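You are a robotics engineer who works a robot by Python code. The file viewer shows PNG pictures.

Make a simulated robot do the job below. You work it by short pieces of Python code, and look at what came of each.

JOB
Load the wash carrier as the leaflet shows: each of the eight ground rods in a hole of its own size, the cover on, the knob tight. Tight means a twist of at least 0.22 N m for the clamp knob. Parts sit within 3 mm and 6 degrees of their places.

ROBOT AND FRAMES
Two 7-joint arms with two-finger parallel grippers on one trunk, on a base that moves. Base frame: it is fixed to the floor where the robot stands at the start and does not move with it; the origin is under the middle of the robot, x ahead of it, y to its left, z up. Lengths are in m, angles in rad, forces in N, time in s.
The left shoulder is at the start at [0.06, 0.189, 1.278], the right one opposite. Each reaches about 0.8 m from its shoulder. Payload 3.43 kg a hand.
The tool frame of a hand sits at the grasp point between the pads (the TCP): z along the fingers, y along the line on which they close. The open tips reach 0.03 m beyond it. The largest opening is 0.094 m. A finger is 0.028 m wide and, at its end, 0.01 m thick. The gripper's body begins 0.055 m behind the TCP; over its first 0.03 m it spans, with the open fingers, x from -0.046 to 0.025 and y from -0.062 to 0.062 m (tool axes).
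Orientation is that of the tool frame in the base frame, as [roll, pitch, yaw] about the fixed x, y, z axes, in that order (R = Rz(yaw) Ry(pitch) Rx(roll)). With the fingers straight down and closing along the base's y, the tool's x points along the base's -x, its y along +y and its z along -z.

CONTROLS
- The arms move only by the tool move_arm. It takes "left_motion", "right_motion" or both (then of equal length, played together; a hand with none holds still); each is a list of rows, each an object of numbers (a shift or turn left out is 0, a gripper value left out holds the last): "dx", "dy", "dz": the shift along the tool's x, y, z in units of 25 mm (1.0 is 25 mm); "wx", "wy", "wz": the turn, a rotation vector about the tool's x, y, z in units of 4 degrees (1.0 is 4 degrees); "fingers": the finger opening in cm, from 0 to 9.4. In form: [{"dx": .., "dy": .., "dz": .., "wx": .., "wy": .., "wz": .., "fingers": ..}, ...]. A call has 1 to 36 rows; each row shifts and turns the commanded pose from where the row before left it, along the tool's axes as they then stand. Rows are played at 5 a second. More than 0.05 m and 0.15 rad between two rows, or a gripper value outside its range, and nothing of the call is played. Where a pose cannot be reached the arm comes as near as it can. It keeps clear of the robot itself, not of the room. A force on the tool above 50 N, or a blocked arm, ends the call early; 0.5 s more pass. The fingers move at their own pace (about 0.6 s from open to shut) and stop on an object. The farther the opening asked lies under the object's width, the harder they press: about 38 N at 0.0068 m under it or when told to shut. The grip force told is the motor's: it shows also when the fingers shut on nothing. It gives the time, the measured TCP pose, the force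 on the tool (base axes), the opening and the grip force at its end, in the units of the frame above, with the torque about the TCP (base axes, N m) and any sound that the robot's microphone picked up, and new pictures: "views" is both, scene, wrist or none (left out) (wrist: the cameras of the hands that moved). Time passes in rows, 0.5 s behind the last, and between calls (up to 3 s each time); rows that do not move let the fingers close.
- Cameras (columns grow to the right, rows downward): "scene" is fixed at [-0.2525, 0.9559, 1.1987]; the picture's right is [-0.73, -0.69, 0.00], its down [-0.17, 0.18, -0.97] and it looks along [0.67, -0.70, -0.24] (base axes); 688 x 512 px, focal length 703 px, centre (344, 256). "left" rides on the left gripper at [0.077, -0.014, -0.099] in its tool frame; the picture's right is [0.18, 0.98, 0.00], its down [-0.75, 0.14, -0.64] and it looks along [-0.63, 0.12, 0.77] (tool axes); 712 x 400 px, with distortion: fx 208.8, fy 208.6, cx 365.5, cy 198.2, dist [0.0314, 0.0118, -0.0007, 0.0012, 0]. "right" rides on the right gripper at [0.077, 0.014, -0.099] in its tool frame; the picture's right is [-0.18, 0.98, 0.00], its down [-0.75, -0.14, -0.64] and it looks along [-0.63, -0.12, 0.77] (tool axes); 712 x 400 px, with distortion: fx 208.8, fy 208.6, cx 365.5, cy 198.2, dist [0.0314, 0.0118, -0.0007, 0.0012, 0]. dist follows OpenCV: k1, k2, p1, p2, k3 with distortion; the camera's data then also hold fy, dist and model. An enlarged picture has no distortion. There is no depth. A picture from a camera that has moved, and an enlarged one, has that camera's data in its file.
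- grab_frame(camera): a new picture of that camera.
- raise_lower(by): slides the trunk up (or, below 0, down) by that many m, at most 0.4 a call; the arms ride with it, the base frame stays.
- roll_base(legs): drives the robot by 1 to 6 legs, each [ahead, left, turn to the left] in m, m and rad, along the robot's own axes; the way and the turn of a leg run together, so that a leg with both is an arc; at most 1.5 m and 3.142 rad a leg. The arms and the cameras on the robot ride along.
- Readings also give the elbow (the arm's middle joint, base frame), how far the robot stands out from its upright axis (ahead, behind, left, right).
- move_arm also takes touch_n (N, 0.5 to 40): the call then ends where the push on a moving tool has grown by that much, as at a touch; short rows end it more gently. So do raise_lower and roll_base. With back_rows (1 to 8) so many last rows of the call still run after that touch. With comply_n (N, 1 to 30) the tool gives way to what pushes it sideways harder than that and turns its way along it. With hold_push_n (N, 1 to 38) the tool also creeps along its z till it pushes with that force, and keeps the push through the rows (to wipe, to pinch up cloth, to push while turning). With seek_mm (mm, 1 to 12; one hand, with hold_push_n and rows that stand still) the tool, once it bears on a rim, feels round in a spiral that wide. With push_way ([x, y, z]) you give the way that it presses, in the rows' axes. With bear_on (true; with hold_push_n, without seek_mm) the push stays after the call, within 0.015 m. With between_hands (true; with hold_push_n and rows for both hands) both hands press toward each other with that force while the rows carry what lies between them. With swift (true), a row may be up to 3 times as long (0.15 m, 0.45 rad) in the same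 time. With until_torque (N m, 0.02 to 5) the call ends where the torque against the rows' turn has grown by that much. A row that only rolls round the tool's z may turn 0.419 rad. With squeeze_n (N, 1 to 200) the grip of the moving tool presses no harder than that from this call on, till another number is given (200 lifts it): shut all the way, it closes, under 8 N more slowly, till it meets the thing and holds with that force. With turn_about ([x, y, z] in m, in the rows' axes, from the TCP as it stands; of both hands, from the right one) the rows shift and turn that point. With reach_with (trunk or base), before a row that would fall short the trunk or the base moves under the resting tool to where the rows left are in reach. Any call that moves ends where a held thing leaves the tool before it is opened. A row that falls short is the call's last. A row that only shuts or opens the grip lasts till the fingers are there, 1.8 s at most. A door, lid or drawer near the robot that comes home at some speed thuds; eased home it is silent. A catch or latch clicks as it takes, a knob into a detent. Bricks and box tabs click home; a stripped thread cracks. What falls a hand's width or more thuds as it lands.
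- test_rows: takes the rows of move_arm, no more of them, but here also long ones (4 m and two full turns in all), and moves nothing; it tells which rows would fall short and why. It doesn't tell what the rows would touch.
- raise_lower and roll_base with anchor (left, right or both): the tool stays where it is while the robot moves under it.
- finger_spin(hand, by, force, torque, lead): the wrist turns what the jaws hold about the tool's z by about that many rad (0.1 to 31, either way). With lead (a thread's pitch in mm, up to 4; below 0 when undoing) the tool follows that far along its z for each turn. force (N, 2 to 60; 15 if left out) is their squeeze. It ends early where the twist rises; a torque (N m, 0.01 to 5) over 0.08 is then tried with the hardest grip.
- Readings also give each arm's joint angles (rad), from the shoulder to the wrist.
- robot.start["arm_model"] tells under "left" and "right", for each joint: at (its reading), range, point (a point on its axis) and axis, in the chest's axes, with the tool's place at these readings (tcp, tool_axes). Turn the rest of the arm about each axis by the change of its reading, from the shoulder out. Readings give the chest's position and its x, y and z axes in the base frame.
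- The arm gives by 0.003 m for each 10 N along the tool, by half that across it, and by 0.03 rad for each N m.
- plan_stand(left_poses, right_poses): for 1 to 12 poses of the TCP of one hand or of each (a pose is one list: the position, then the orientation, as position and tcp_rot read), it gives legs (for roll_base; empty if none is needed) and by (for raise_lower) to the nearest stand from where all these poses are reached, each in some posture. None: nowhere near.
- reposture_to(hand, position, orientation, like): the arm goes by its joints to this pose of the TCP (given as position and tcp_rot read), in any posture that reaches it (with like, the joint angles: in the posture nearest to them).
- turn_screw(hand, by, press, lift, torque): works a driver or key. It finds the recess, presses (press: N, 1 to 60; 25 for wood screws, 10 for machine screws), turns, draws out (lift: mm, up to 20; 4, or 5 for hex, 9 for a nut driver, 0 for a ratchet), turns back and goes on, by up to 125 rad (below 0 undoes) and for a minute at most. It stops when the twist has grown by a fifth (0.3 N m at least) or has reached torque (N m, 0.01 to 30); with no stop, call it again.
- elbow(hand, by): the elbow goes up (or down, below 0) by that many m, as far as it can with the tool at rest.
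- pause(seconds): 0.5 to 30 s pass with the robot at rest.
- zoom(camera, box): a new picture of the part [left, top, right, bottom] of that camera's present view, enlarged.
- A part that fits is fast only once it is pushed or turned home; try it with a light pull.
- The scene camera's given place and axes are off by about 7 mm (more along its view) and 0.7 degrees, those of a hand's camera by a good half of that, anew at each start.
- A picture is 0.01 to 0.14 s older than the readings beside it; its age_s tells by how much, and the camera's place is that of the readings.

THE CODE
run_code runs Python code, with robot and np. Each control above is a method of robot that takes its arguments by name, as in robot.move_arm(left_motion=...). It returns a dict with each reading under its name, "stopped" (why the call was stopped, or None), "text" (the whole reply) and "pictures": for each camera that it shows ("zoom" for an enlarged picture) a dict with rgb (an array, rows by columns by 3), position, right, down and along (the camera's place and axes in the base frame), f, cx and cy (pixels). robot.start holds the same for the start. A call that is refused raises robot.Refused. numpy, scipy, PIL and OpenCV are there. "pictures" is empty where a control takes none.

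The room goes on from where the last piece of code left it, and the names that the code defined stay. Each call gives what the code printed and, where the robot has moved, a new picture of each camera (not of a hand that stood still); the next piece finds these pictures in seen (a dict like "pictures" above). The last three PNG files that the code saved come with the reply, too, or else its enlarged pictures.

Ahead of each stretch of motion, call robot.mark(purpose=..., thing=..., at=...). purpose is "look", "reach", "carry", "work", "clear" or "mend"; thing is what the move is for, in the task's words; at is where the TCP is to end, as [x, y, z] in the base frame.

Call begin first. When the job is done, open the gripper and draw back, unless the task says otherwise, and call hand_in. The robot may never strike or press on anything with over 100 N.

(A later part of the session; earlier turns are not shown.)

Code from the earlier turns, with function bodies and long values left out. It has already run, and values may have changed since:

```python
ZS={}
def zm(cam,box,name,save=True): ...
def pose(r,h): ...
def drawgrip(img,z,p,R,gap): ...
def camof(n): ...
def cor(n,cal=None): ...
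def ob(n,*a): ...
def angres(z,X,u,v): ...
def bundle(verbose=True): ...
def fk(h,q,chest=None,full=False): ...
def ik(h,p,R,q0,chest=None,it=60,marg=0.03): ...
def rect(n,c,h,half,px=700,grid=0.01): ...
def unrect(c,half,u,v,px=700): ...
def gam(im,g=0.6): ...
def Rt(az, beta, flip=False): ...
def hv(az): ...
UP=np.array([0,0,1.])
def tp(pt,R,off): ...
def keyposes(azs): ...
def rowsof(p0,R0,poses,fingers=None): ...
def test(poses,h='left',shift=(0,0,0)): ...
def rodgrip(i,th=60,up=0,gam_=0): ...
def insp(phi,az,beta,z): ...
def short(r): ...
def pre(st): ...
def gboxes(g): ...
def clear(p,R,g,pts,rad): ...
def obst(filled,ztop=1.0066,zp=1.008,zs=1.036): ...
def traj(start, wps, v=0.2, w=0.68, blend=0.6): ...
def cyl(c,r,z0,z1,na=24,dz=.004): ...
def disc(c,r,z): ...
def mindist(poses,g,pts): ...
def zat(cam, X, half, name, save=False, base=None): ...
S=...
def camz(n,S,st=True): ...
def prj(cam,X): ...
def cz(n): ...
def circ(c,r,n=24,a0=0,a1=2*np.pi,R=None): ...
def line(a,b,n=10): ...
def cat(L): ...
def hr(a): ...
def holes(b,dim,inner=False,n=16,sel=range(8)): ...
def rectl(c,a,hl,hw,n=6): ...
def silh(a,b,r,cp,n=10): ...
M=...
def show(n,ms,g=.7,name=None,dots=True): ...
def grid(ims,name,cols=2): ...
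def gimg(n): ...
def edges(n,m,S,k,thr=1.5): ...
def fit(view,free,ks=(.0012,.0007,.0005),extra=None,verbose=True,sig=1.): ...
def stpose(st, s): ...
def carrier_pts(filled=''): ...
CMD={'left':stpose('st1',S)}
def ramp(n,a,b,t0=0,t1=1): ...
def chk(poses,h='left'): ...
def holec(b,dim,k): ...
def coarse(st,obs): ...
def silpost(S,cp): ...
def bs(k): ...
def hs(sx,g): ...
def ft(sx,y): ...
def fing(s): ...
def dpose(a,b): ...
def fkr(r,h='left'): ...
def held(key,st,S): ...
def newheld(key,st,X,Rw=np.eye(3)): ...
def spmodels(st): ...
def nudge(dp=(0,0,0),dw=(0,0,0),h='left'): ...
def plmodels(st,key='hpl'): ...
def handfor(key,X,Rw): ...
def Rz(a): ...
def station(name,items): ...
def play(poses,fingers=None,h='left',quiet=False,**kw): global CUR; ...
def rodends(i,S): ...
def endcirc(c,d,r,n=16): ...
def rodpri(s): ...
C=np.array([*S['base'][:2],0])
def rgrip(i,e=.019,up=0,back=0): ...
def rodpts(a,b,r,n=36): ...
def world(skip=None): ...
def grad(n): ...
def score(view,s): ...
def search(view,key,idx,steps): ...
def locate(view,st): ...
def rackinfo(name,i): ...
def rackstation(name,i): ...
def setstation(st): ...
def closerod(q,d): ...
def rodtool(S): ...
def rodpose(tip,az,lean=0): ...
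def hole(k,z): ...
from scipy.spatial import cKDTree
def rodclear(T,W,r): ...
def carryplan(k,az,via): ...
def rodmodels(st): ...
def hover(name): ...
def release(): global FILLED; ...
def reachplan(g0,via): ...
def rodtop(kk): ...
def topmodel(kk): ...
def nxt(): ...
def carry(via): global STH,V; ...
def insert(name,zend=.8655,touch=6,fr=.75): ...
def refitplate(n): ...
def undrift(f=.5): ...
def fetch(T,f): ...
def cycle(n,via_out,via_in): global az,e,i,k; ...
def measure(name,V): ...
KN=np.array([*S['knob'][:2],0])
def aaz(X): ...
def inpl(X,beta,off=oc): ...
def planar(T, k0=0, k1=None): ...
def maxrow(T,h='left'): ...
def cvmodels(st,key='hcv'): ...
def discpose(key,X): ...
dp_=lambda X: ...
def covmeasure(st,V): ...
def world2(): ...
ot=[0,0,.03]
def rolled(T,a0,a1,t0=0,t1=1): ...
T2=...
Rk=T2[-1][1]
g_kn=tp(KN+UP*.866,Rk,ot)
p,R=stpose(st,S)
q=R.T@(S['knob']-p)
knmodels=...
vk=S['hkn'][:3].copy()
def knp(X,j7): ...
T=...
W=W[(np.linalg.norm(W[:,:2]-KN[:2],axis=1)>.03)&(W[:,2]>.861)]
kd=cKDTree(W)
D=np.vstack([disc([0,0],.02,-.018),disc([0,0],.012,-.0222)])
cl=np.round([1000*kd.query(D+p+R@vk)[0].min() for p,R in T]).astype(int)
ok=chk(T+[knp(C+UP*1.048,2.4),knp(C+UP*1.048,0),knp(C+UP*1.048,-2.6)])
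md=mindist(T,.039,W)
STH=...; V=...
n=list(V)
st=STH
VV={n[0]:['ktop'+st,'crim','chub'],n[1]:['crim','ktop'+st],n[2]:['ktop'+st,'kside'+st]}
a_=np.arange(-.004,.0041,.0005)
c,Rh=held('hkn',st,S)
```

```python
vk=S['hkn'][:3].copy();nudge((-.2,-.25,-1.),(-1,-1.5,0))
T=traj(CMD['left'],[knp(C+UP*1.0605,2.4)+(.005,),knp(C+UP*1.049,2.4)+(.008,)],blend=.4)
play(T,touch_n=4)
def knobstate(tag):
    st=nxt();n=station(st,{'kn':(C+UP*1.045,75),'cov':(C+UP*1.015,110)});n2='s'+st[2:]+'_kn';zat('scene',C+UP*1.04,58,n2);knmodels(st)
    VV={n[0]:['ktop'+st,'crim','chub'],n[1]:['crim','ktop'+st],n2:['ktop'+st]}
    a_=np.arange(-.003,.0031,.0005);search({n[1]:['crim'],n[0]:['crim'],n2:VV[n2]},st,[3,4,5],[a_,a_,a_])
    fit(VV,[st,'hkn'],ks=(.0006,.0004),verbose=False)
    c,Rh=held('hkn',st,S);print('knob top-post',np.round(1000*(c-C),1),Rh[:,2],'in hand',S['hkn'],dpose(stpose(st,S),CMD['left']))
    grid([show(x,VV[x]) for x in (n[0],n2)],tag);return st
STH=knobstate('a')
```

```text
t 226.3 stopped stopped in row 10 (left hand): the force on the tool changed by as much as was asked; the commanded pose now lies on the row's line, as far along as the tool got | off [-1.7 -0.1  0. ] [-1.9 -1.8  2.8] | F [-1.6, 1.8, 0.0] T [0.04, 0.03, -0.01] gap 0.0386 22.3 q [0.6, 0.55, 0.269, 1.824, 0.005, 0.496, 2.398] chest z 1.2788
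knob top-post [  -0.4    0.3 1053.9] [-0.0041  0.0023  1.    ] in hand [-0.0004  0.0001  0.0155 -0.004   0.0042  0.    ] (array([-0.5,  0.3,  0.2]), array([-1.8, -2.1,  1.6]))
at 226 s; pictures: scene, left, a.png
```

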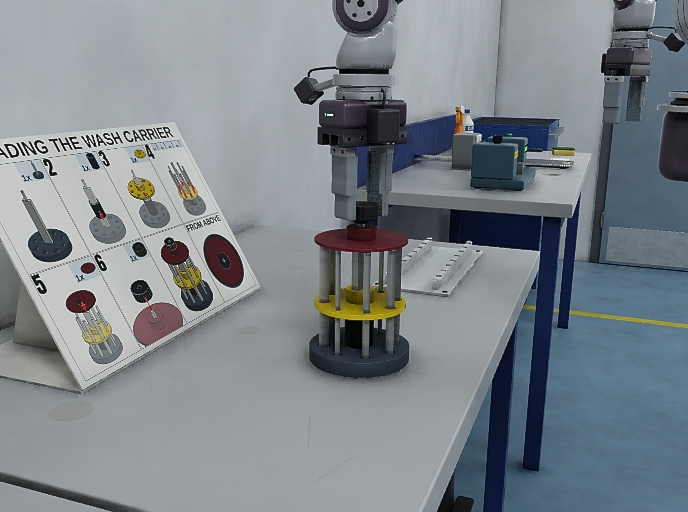

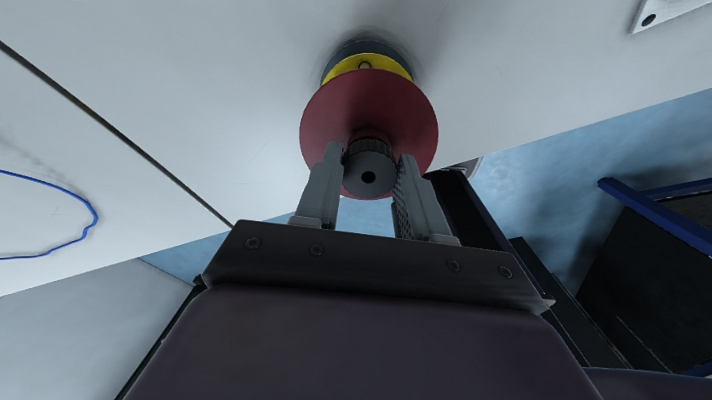

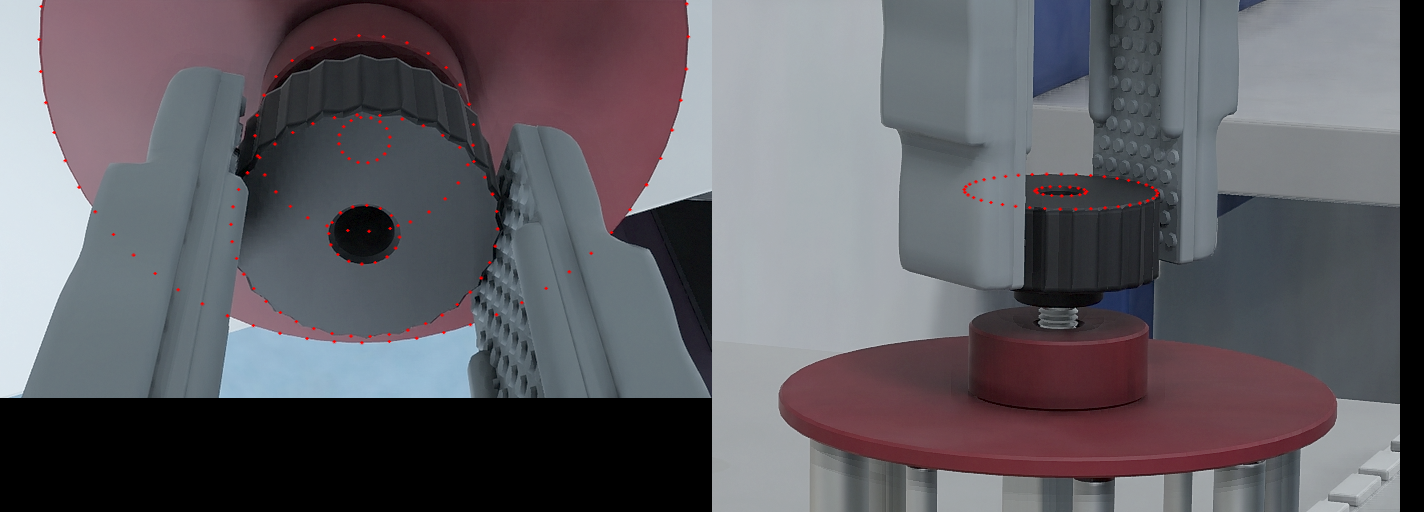

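```python
robot.mark(purpose='work',thing='clamp knob',at=list(CMD['left'][0]-UP*.005))
rows=[dict(wz=w) for w in [2,4]+[5.8]*11+[3,1]]
print(sum(r['wz'] for r in rows)*np.radians(4))
CUR=robot.move_arm(left_motion=rows,hold_push_n=4,until_torque=.15);print(CUR['text'])
CMD['left']=pose(CUR,'left')
STH=knobstate('a')
```

```text
5.152211951887261
time_s: 229.7
left_position: [0.2962, 0.3561, 1.0684]
left_tcp_rot: [3.141, -0.003, 0.987]
left_contact_force: [-1.9, 0.9, 3.1]
left_wrist_torque: [0.01, -0.01, 0.04]
left_finger_gap: 0.0386
left_grip_force: 22.4
left_joint angles: [0.599, 0.522, 0.332, 1.785, -0.003, 0.499, -2.751]
left_elbow: [0.1609, 0.2627, 1.495]
right_position: [0.3062, -0.3868, 1.1511]
right_tcp_rot: [3.141, -0.003, -3.14]
right_contact_force: [-0.3, 0.2, 0.7]
right_wrist_torque: [0.01, 0.03, -0.02]
right_finger_gap: 0.0939
right_grip_force: 0.1
right_joint angles: [0.431, 0.482, -0.082, 2.098, -0.002, 0.646, -0.429]
right_elbow: [0.1336, -0.3109, 1.5517]
left joints allow a turn about the tool's z of: [0.175, -5.76]
trunk travel left (down, up): [-0.851, 0.139]
robot x, y, heading: [-0.0772, -0.0502, 0.002]
stands out: [0.439, 0.257, 0.503, 0.4]
chest position: [-0.0783, -0.0497, 1.2788]
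chest axes: [[1.0, 0.0014, -0.0009], [-0.0014, 1.0, -0.0004], [0.0009, 0.0004, 1.0]]
knob top-post [  -0.2    0.3 1052.9] [0.0042 0.0079 1.    ] in hand [-0.0002  0.0001  0.0154  0.0095 -0.0003 -0.    ] (array([ 1. ,  0.7, -0.1]), array([ 0.3, -0.2,  0.6]))
at 230 s; pictures: scene, left, a.png
```

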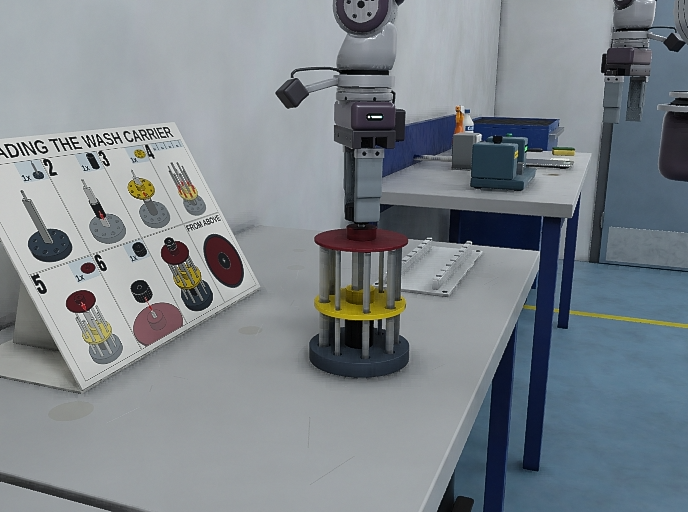

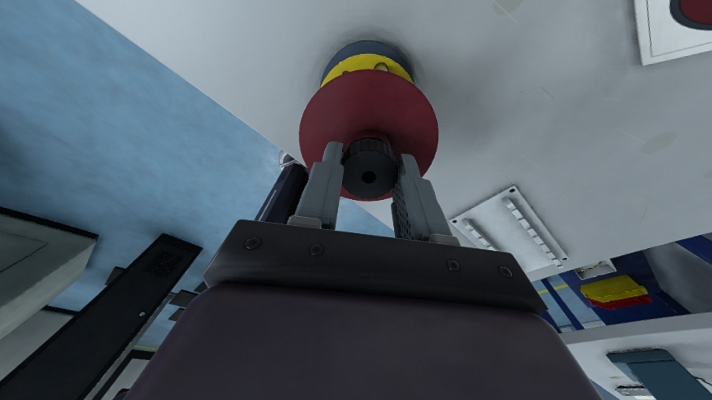

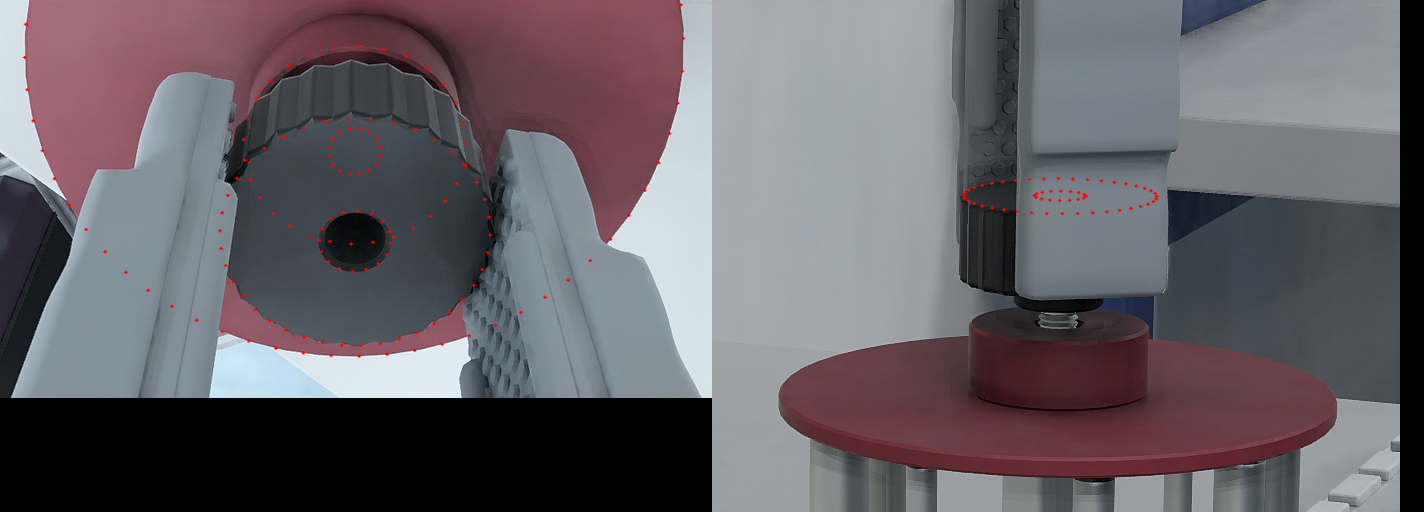

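```python
zm('scene',[290,210,430,385],'s_before',False)
CUR=robot.finger_spin(hand='left',by=25,force=15,torque=.08,lead=1.25);print(CUR['text'])
CMD['left']=pose(CUR,'left')
zat('scene',C+UP*1.04,58,'s_kn2',False);zm('scene',[290,210,430,385],'s_after',False)
grid([gam(ZS['s_kn2']['rgb']),show('s_after',['brim','qrim','rods'])],'a')
```

```text
time_s: 297.6
left_position: [0.2961, 0.3573, 1.0657]
left_tcp_rot: [3.132, -0.006, 1.154]
left_contact_force: [0.2, -0.2, 0.1]
left_mean force: [0.24, -0.19, -0.12]
left_wrist_torque: [-0.01, -0.01, 0.0]
left_finger_gap: 0.0591
left_grip_force: 0.0
left_joint angles: [0.606, 0.424, 0.52, 1.67, 0.01, 0.517, -2.602]
left_elbow: [0.1532, 0.2611, 1.4863]
right_position: [0.3063, -0.3869, 1.151]
right_tcp_rot: [3.141, -0.003, -3.14]
right_contact_force: [-0.3, -0.9, -0.2]
right_mean force: [0.16, -0.13, 0.0]
right_wrist_torque: [0.04, -0.01, 0.03]
right_finger_gap: 0.0939
right_grip_force: 0.0
right_joint angles: [0.431, 0.48, -0.082, 2.1, 0.0, 0.644, -0.431]
right_elbow: [0.1307, -0.3088, 1.5509]
trunk travel left (down, up): [-0.851, 0.139]
robot x, y, heading: [-0.0773, -0.0502, 0.002]
stands out: [0.439, 0.257, 0.507, 0.4]
chest position: [-0.0777, -0.0498, 1.2788]
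chest axes: [[1.0, 0.0014, -0.0014], [-0.0014, 1.0, -0.0002], [0.0014, 0.0002, 1.0]]
fingers rolled: 18.675
strokes: 7
at 298 s; pictures: scene, left, a.png
```

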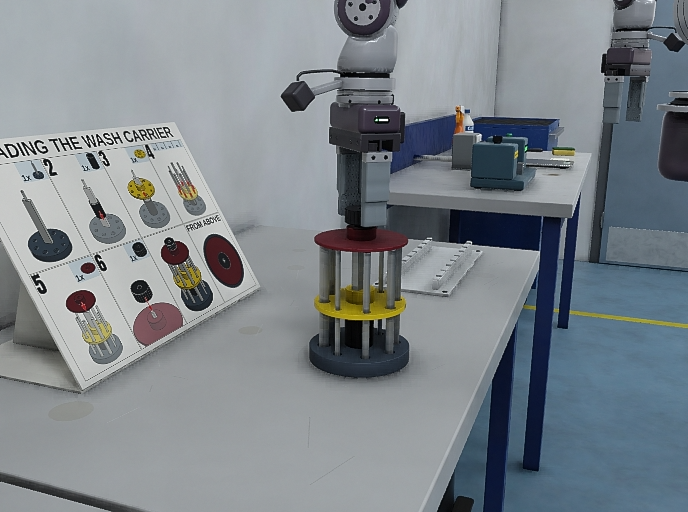

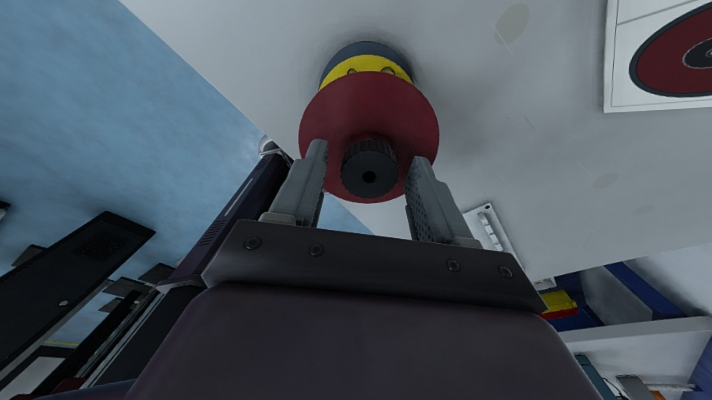

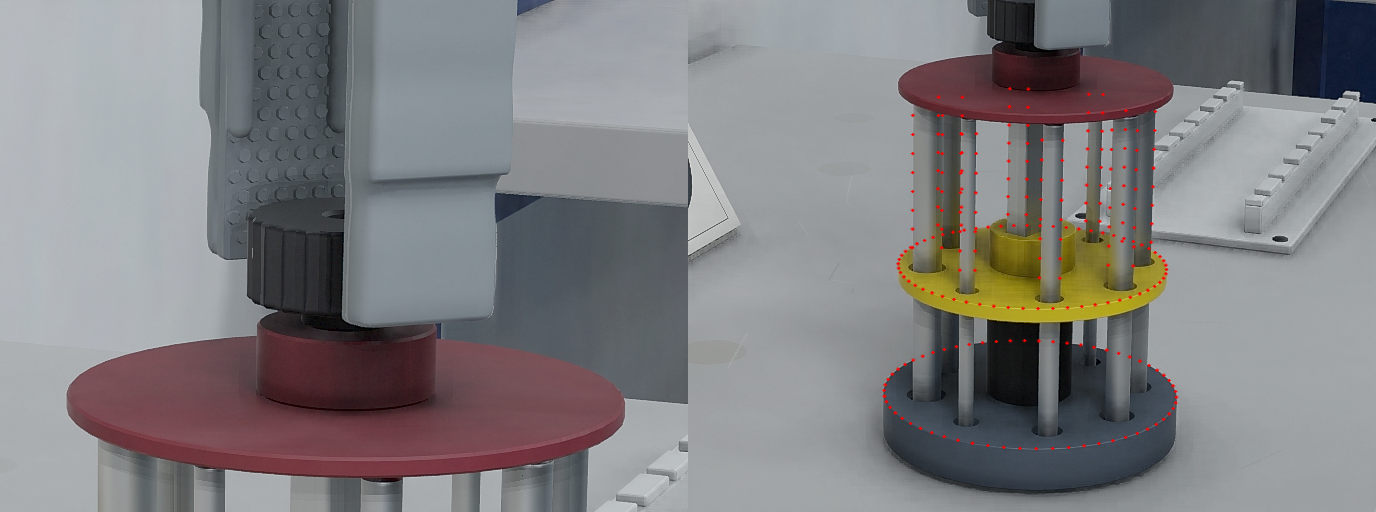

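```python
print(CUR['stopped'],[k for k in CUR if k not in ('text','pictures')])
S['knob0']=S['knob'].copy();S['knob']=np.r_[C[:2],1.0495]
def knobfree():
    st=nxt();n=station(st,{'kn':(C+UP*1.04,75),'cov':(C+UP*1.015,110)});n2='s'+st[2:]+'_kn';zat('scene',C+UP*1.04,58,n2)
    search({n2:['ktop']},'knob',[2],[np.arange(-.002,.0021,.0001)])
    VV={n[0]:['ktop','crim'],n[1]:['crim','ktop'],n2:['ktop']};locate({x:VV[x] for x in n},st)
    fit(VV,[st,'knob'],ks=(.0005,.0004),verbose=False,extra=lambda s:(s['knob'][:2]-C[:2])/.0002)
    p,R=stpose(st,S);print('knob',np.round(1000*(S['knob']-C),2),'in tool',np.round(1000*R.T@(S['knob']-p),1),'tool z',R[:,2])
    grid([show(x,VV[x]) for x in (n[0],n2)],'a');return st
STH=knobfree()
print('seated top would be',S['cov'][2]+S['cdim'][2]+.0004+(S['knob0'][2]-(S['cov0'][2]-.0037)))
```

```text
None ['stopped', 'time_s', 'left_position', 'left_tcp_rot', 'left_contact_force', 'left_mean force', 'left_wrist_torque', 'left_finger_gap', 'left_grip_force', 'left_joint angles', 'left_elbow', 'right_position', 'right_tcp_rot', 'right_contact_force', 'right_mean force', 'right_wrist_torque', 'right_finger_gap', 'right_grip_force', 'right_joint angles', 'right_elbow', 'trunk travel left (down, up)', 'robot x, y, heading', 'stands out', 'chest position', 'chest axes', 'fingers rolled', 'strokes']
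knob [  -0.19    0.2  1049.18] in tool [-0.6  0.7 16.2] tool z [ 0.0108  0.0022 -0.9999]
seated top would be 1.0490691687735199
at 298 s; pictures: a.png
```

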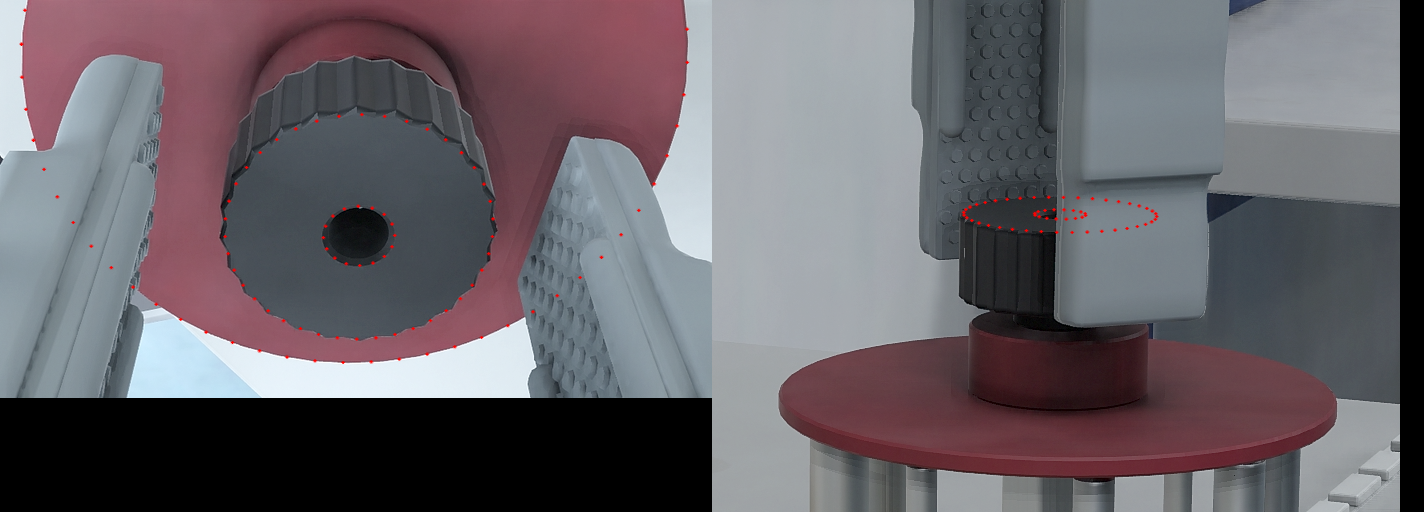

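```python
act=stpose(STH,S);CMD['left']=act
j7=CUR['left_joint angles'][6];Rv=lambda a:Rt(aaz(C),0)@Rz(-a)
a0=np.arctan2(*(Rv(0).T@act[1])[[0,0],[1,0]]);print(j7,a0)
tgt=np.r_[S['knob'][:2]*.5+C[:2]*.5,S['knob'][2]+.0152]
# small straightening in the first row, then pure rolls
rows=rowsof(*act,[(tgt,Rv(a0+.1))]);rows[0]['fingers']=5.0
rows+=[dict(wz=-w) for w in [4,5.8,5.8,5.8,5.8,5.8,5.8,5.8,4,2]]
robot.mark(purpose='work',thing='clamp knob',at=list(tgt))
CUR=robot.move_arm(left_motion=rows);print(CUR['stopped'],CUR['left_position'],CUR['left_tcp_rot'],CUR['left_joint angles'])
CUR=robot.move_arm(left_motion=[dict(fingers=0)],squeeze_n=14);print(CUR['left_finger_gap'],CUR['left_grip_force'],CUR['left_contact_force'],CUR['left_wrist_torque'])
CUR=robot.move_arm(left_motion=[dict(wz=1.15)]*36,hold_push_n=6,until_torque=.12)
print(CUR['text'])
zm('scene',[290,210,430,385],'s_after',False);zat('scene',C+UP*1.04,58,'s_kn2',False)
grid([show('s_kn2',['ktop']),show('s_after',['brim','qrim','rods'])],'a')
```

```text
-2.602 -2.5882281746657
None [0.296, 0.3557, 1.0657] [3.138, 0.0, -1.492] [0.6, 0.433, 0.522, 1.655, 0.002, 0.536, 1.045]
0.039 11.3 [-1.3, 1.6, -0.1] [0.04, -0.04, -0.01]
time_s: 307.0
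left_position: [0.2959, 0.3554, 1.0659]
left_tcp_rot: [3.139, 0.0, -2.783]
left_contact_force: [-1.5, 1.8, 0.2]
left_wrist_torque: [-0.08, 0.11, -0.03]
left_finger_gap: 0.039
left_grip_force: 11.6
left_joint angles: [0.599, 0.426, 0.525, 1.658, -0.002, 0.527, -0.237]
left_elbow: [0.1574, 0.2615, 1.4879]
right_position: [0.3064, -0.3865, 1.1512]
right_tcp_rot: [3.141, -0.003, -3.14]
right_contact_force: [0.1, -0.3, 0.1]
right_wrist_torque: [0.0, -0.02, -0.01]
right_finger_gap: 0.0939
right_grip_force: 0.0
right_joint angles: [0.431, 0.482, -0.082, 2.098, -0.002, 0.646, -0.429]
right_elbow: [0.1307, -0.3088, 1.5509]
left joints allow a turn about the tool's z of: [2.618, -3.142]
trunk travel left (down, up): [-0.851, 0.139]
robot x, y, heading: [-0.0772, -0.0502, 0.002]
stands out: [0.439, 0.257, 0.459, 0.399]
chest position: [-0.078, -0.0494, 1.2787]
chest axes: [[1.0, 0.0014, -0.0012], [-0.0014, 1.0, -0.0006], [0.0012, 0.0006, 1.0]]
stopped in row 17 (left hand): the torque grew by the amount asked; the commanded pose is now the measured one
at 307 s; pictures: scene, left, a.png
```

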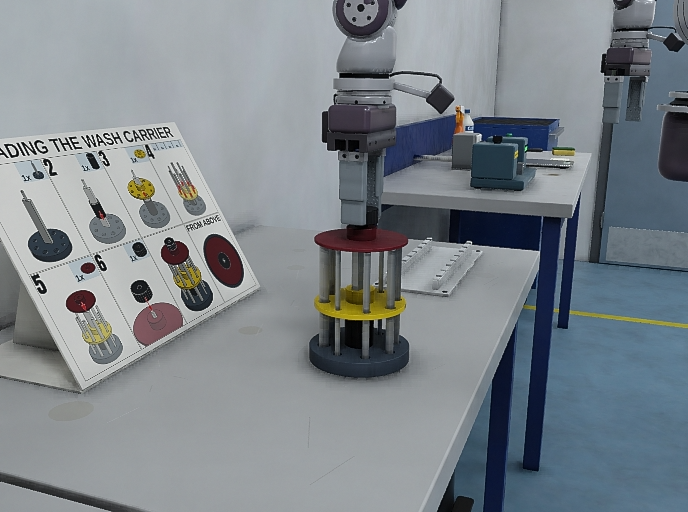

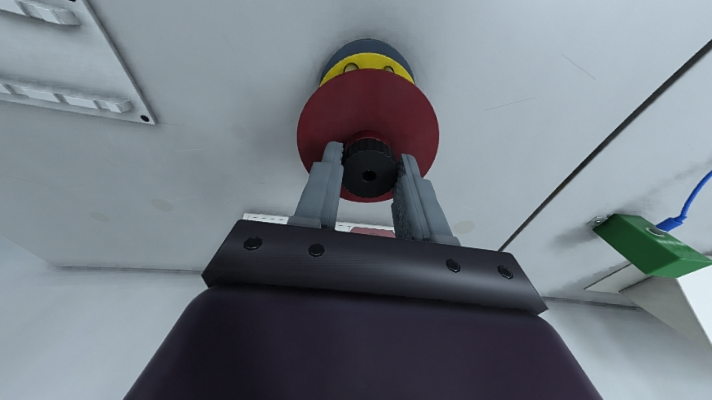

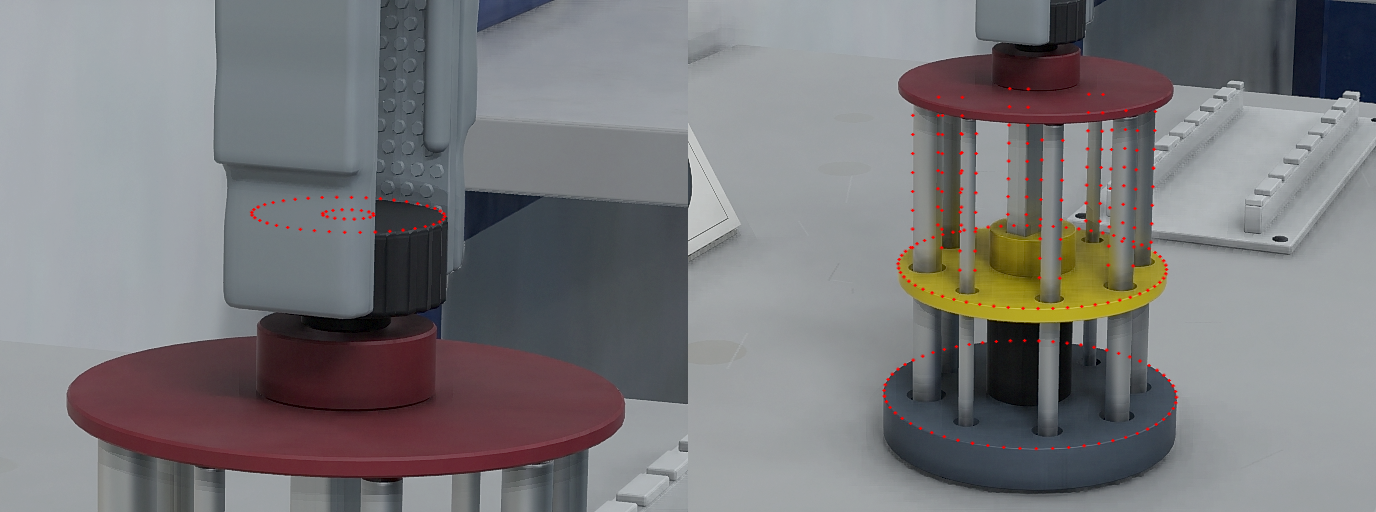

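```python
y0=CUR['left_joint angles'][6]
CUR=robot.move_arm(left_motion=[dict(fingers=0)],squeeze_n=200);print(CUR['left_finger_gap'],CUR['left_grip_force'],CUR['left_contact_force'],CUR['left_wrist_torque'])
CUR=robot.move_arm(left_motion=[dict(wz=.3)]*13,hold_push_n=12,until_torque=.33)
print(CUR['stopped'],'turned',y0-CUR['left_joint angles'][6],CUR['left_contact_force'],CUR['left_wrist_torque'],[l for l in CUR['text'].split('\n') if 'sound' in l or 'heard' in l])
print(CUR['text'].split('chest axes')[1])
zm('scene',[290,210,430,385],'s_after',False);zat('scene',C+UP*1.04,58,'s_kn2',False)
grid([show('s_kn2',['ktop']),show('s_after',['brim','qrim','rods'])],'a')
```

```text
0.0386 36.7 [-2.0, 1.0, -0.8] [0.04, -0.01, 0.01]
None turned 0.264 [-2.5, 1.5, 13.5] [-0.07, 0.11, 0.14] []
: [[1.0, 0.0014, 0.0], [-0.0014, 1.0, 0.0005], [0.0, -0.0005, 1.0]]
at 310 s; pictures: scene, left, a.png
```

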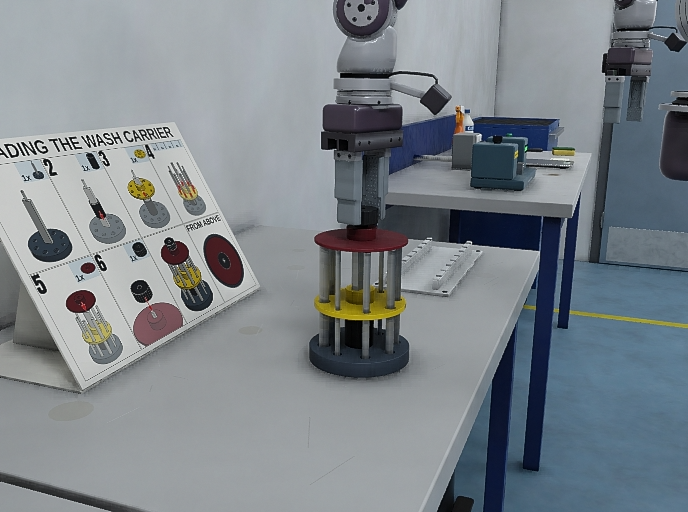

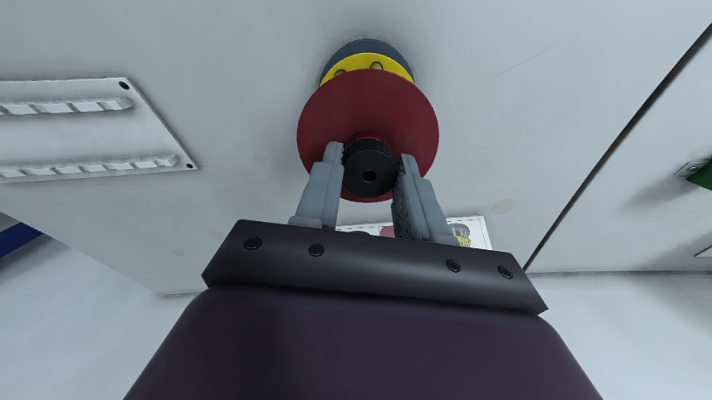

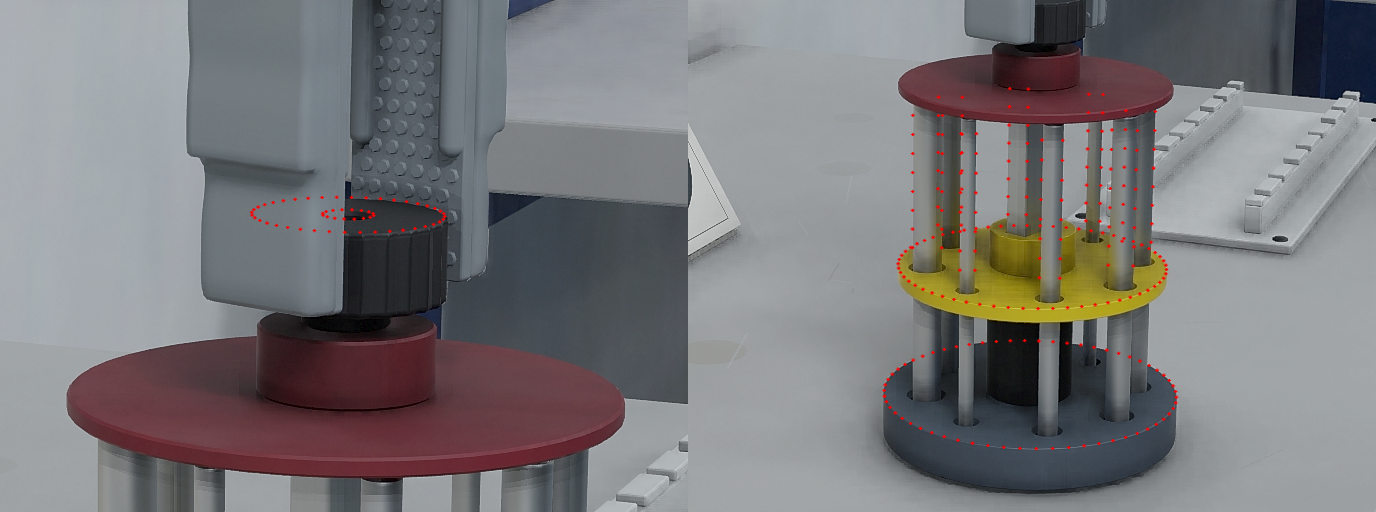

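```python
zm('left',[310,120,430,210],'lk_a',False)
y0=CUR['left_joint angles'][6]
CUR=robot.move_arm(left_motion=[dict(wz=.35)]*16,hold_push_n=12,until_torque=.19)
print(CUR['stopped'],'turned',y0-CUR['left_joint angles'][6],CUR['left_contact_force'],CUR['left_wrist_torque']);print(CUR['text'].split('chest axes')[1])
zm('left',[310,120,430,210],'lk_b',False)
zm('scene',[290,210,430,385],'s_after',False)
grid([gam(ZS['lk_a']['rgb'],.5),gam(ZS['lk_b']['rgb'],.5),show('s_after',['brim','qrim','rods'])],'a')
```

```text
None turned 0.394 [-2.8, 1.6, 10.8] [-0.11, 0.1, 0.24]
: [[1.0, 0.0014, -0.0003], [-0.0014, 1.0, 0.0002], [0.0003, -0.0002, 1.0]]
at 314 s; pictures: scene, left, a.png
```

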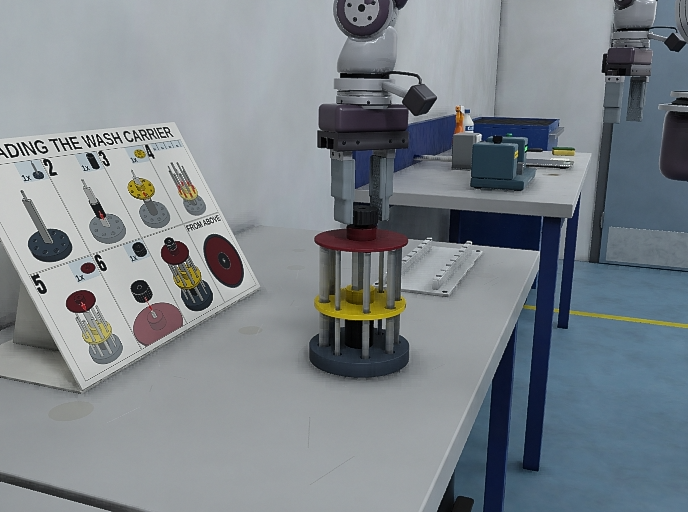

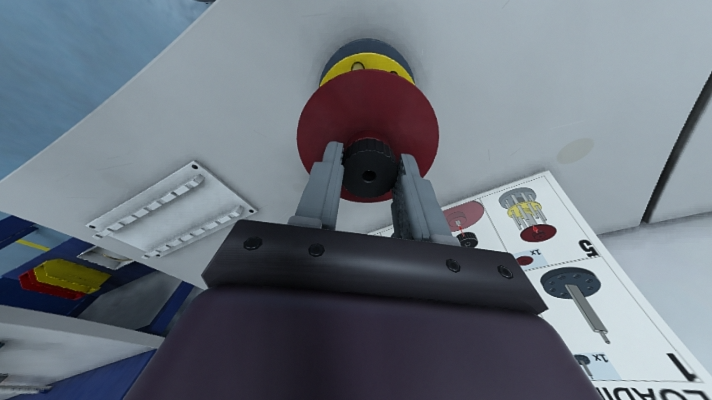

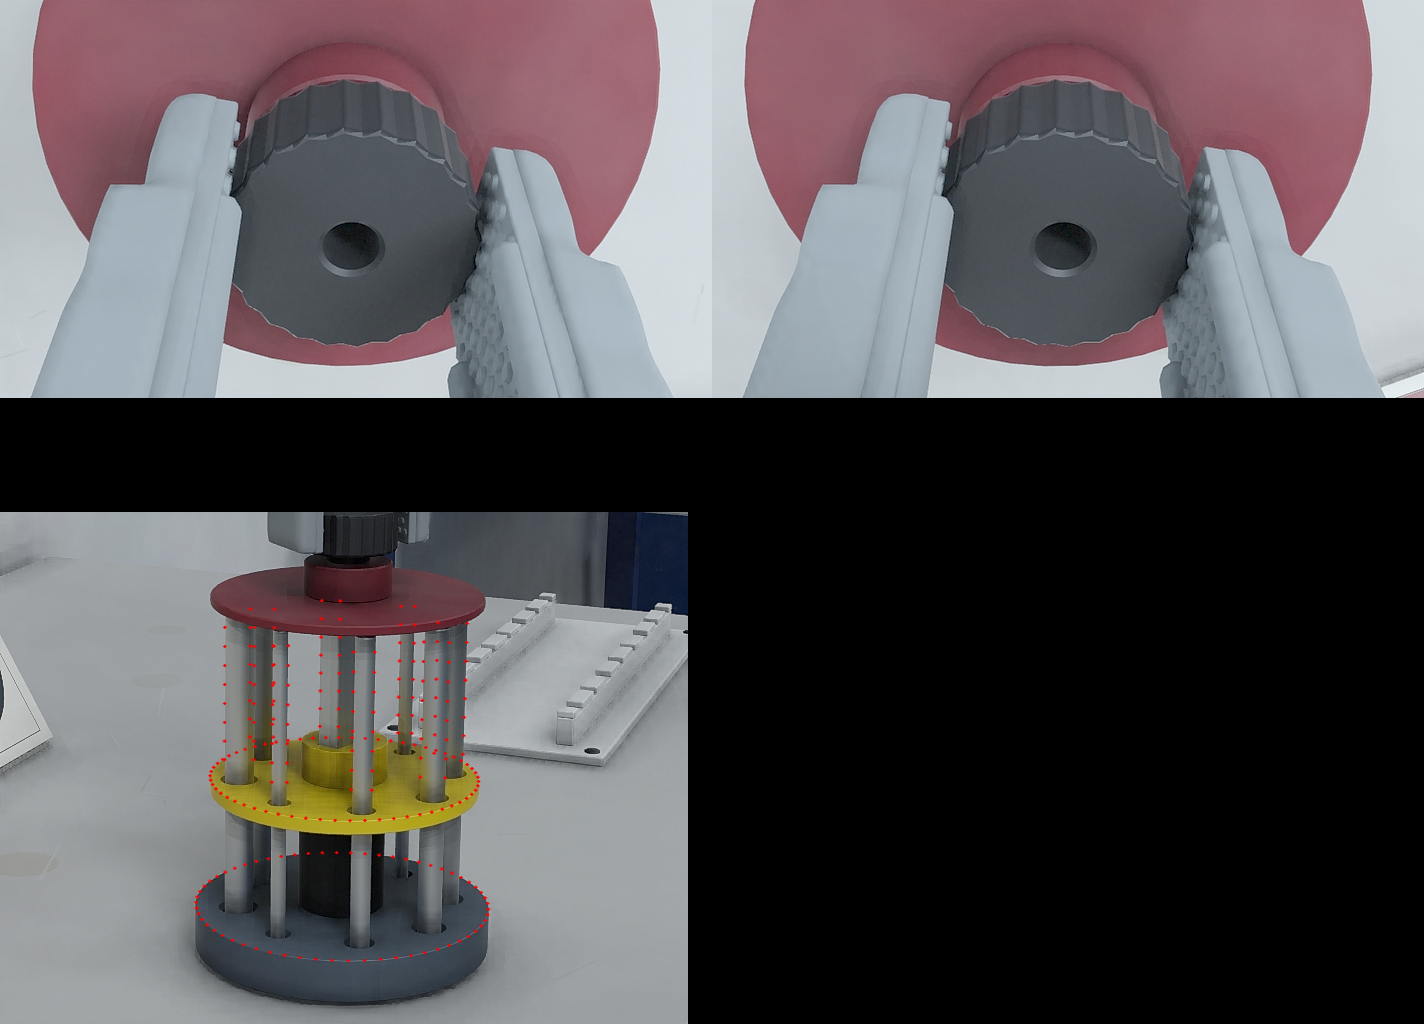

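```python
y0=CUR['left_joint angles'][6]
CUR=robot.move_arm(left_motion=[dict(wz=.35)]*15,hold_push_n=12,until_torque=.16)
print(CUR['stopped'],'turned',y0-CUR['left_joint angles'][6],CUR['left_contact_force'],CUR['left_wrist_torque']);print(CUR['text'].split('chest axes')[1])
tq=[robot.pause(seconds=.5) for _ in range(2)];print([r['left_wrist_torque'] for r in tq])
zm('left',[310,120,430,210],'lk_c',False)
zm('scene',[290,210,430,385],'s_after',False)
grid([gam(ZS['lk_b']['rgb'],.5),gam(ZS['lk_c']['rgb'],.5),show('s_after',['brim','qrim','rods'])],'a')
```

```text
None turned 0.3699999999999999 [-0.3, -1.6, 10.2] [-0.12, 0.09, 0.29]
: [[1.0, 0.0014, -0.0004], [-0.0014, 1.0, 0.0004], [0.0004, -0.0004, 1.0]]
[[-0.11, 0.07, 0.11], [-0.05, 0.05, 0.05]]
at 318 s; pictures: scene, left, a.png
```

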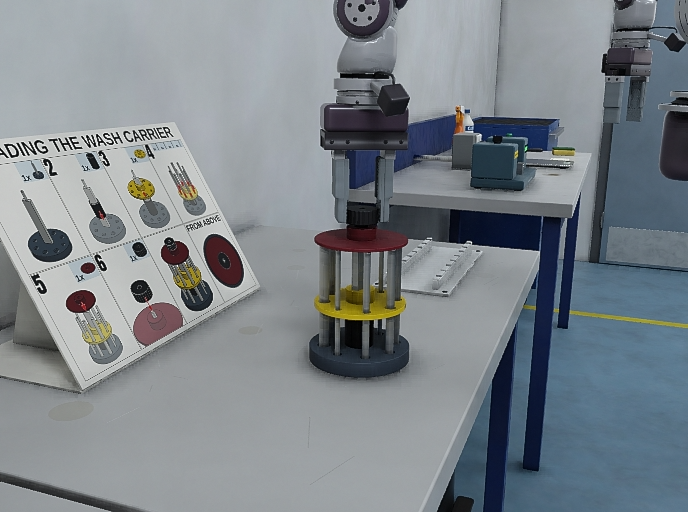

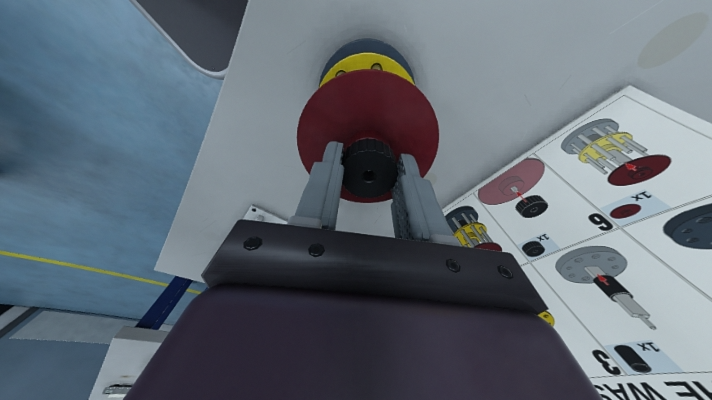

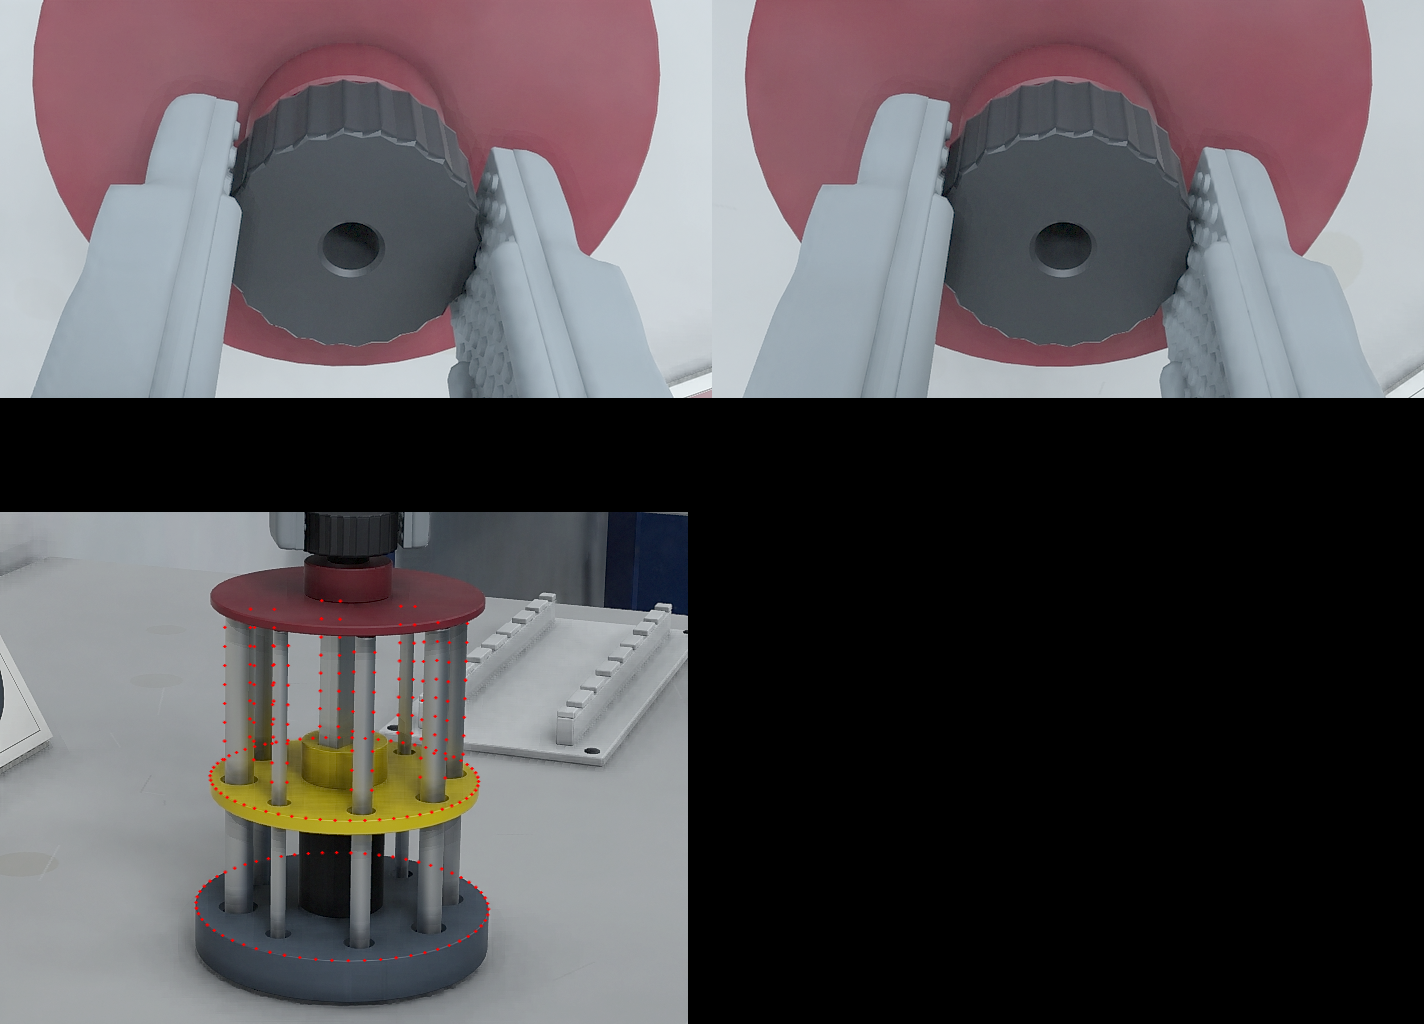

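```python
y0=CUR['left_joint angles'][6]
CUR=robot.move_arm(left_motion=[dict(wz=.35)]*14,hold_push_n=12,until_torque=.31)
print(CUR['stopped'],'turned',y0-CUR['left_joint angles'][6],CUR['left_contact_force'],CUR['left_wrist_torque']);print(CUR['text'].split('chest axes')[1])
zm('left',[310,120,430,210],'lk_d',False)
zm('scene',[290,210,430,385],'s_after',False)
grid([gam(ZS['lk_c']['rgb'],.5),gam(ZS['lk_d']['rgb'],.5),show('s_after',['brim','qrim','rods'])],'a')
```

```text
None turned 0.3410000000000002 [-2.0, 1.2, 10.7] [-0.03, 0.07, 0.42]
: [[1.0, 0.0015, -0.0003], [-0.0015, 1.0, 0.0002], [0.0003, -0.0002, 1.0]]
at 324 s; pictures: scene, left, a.png
```

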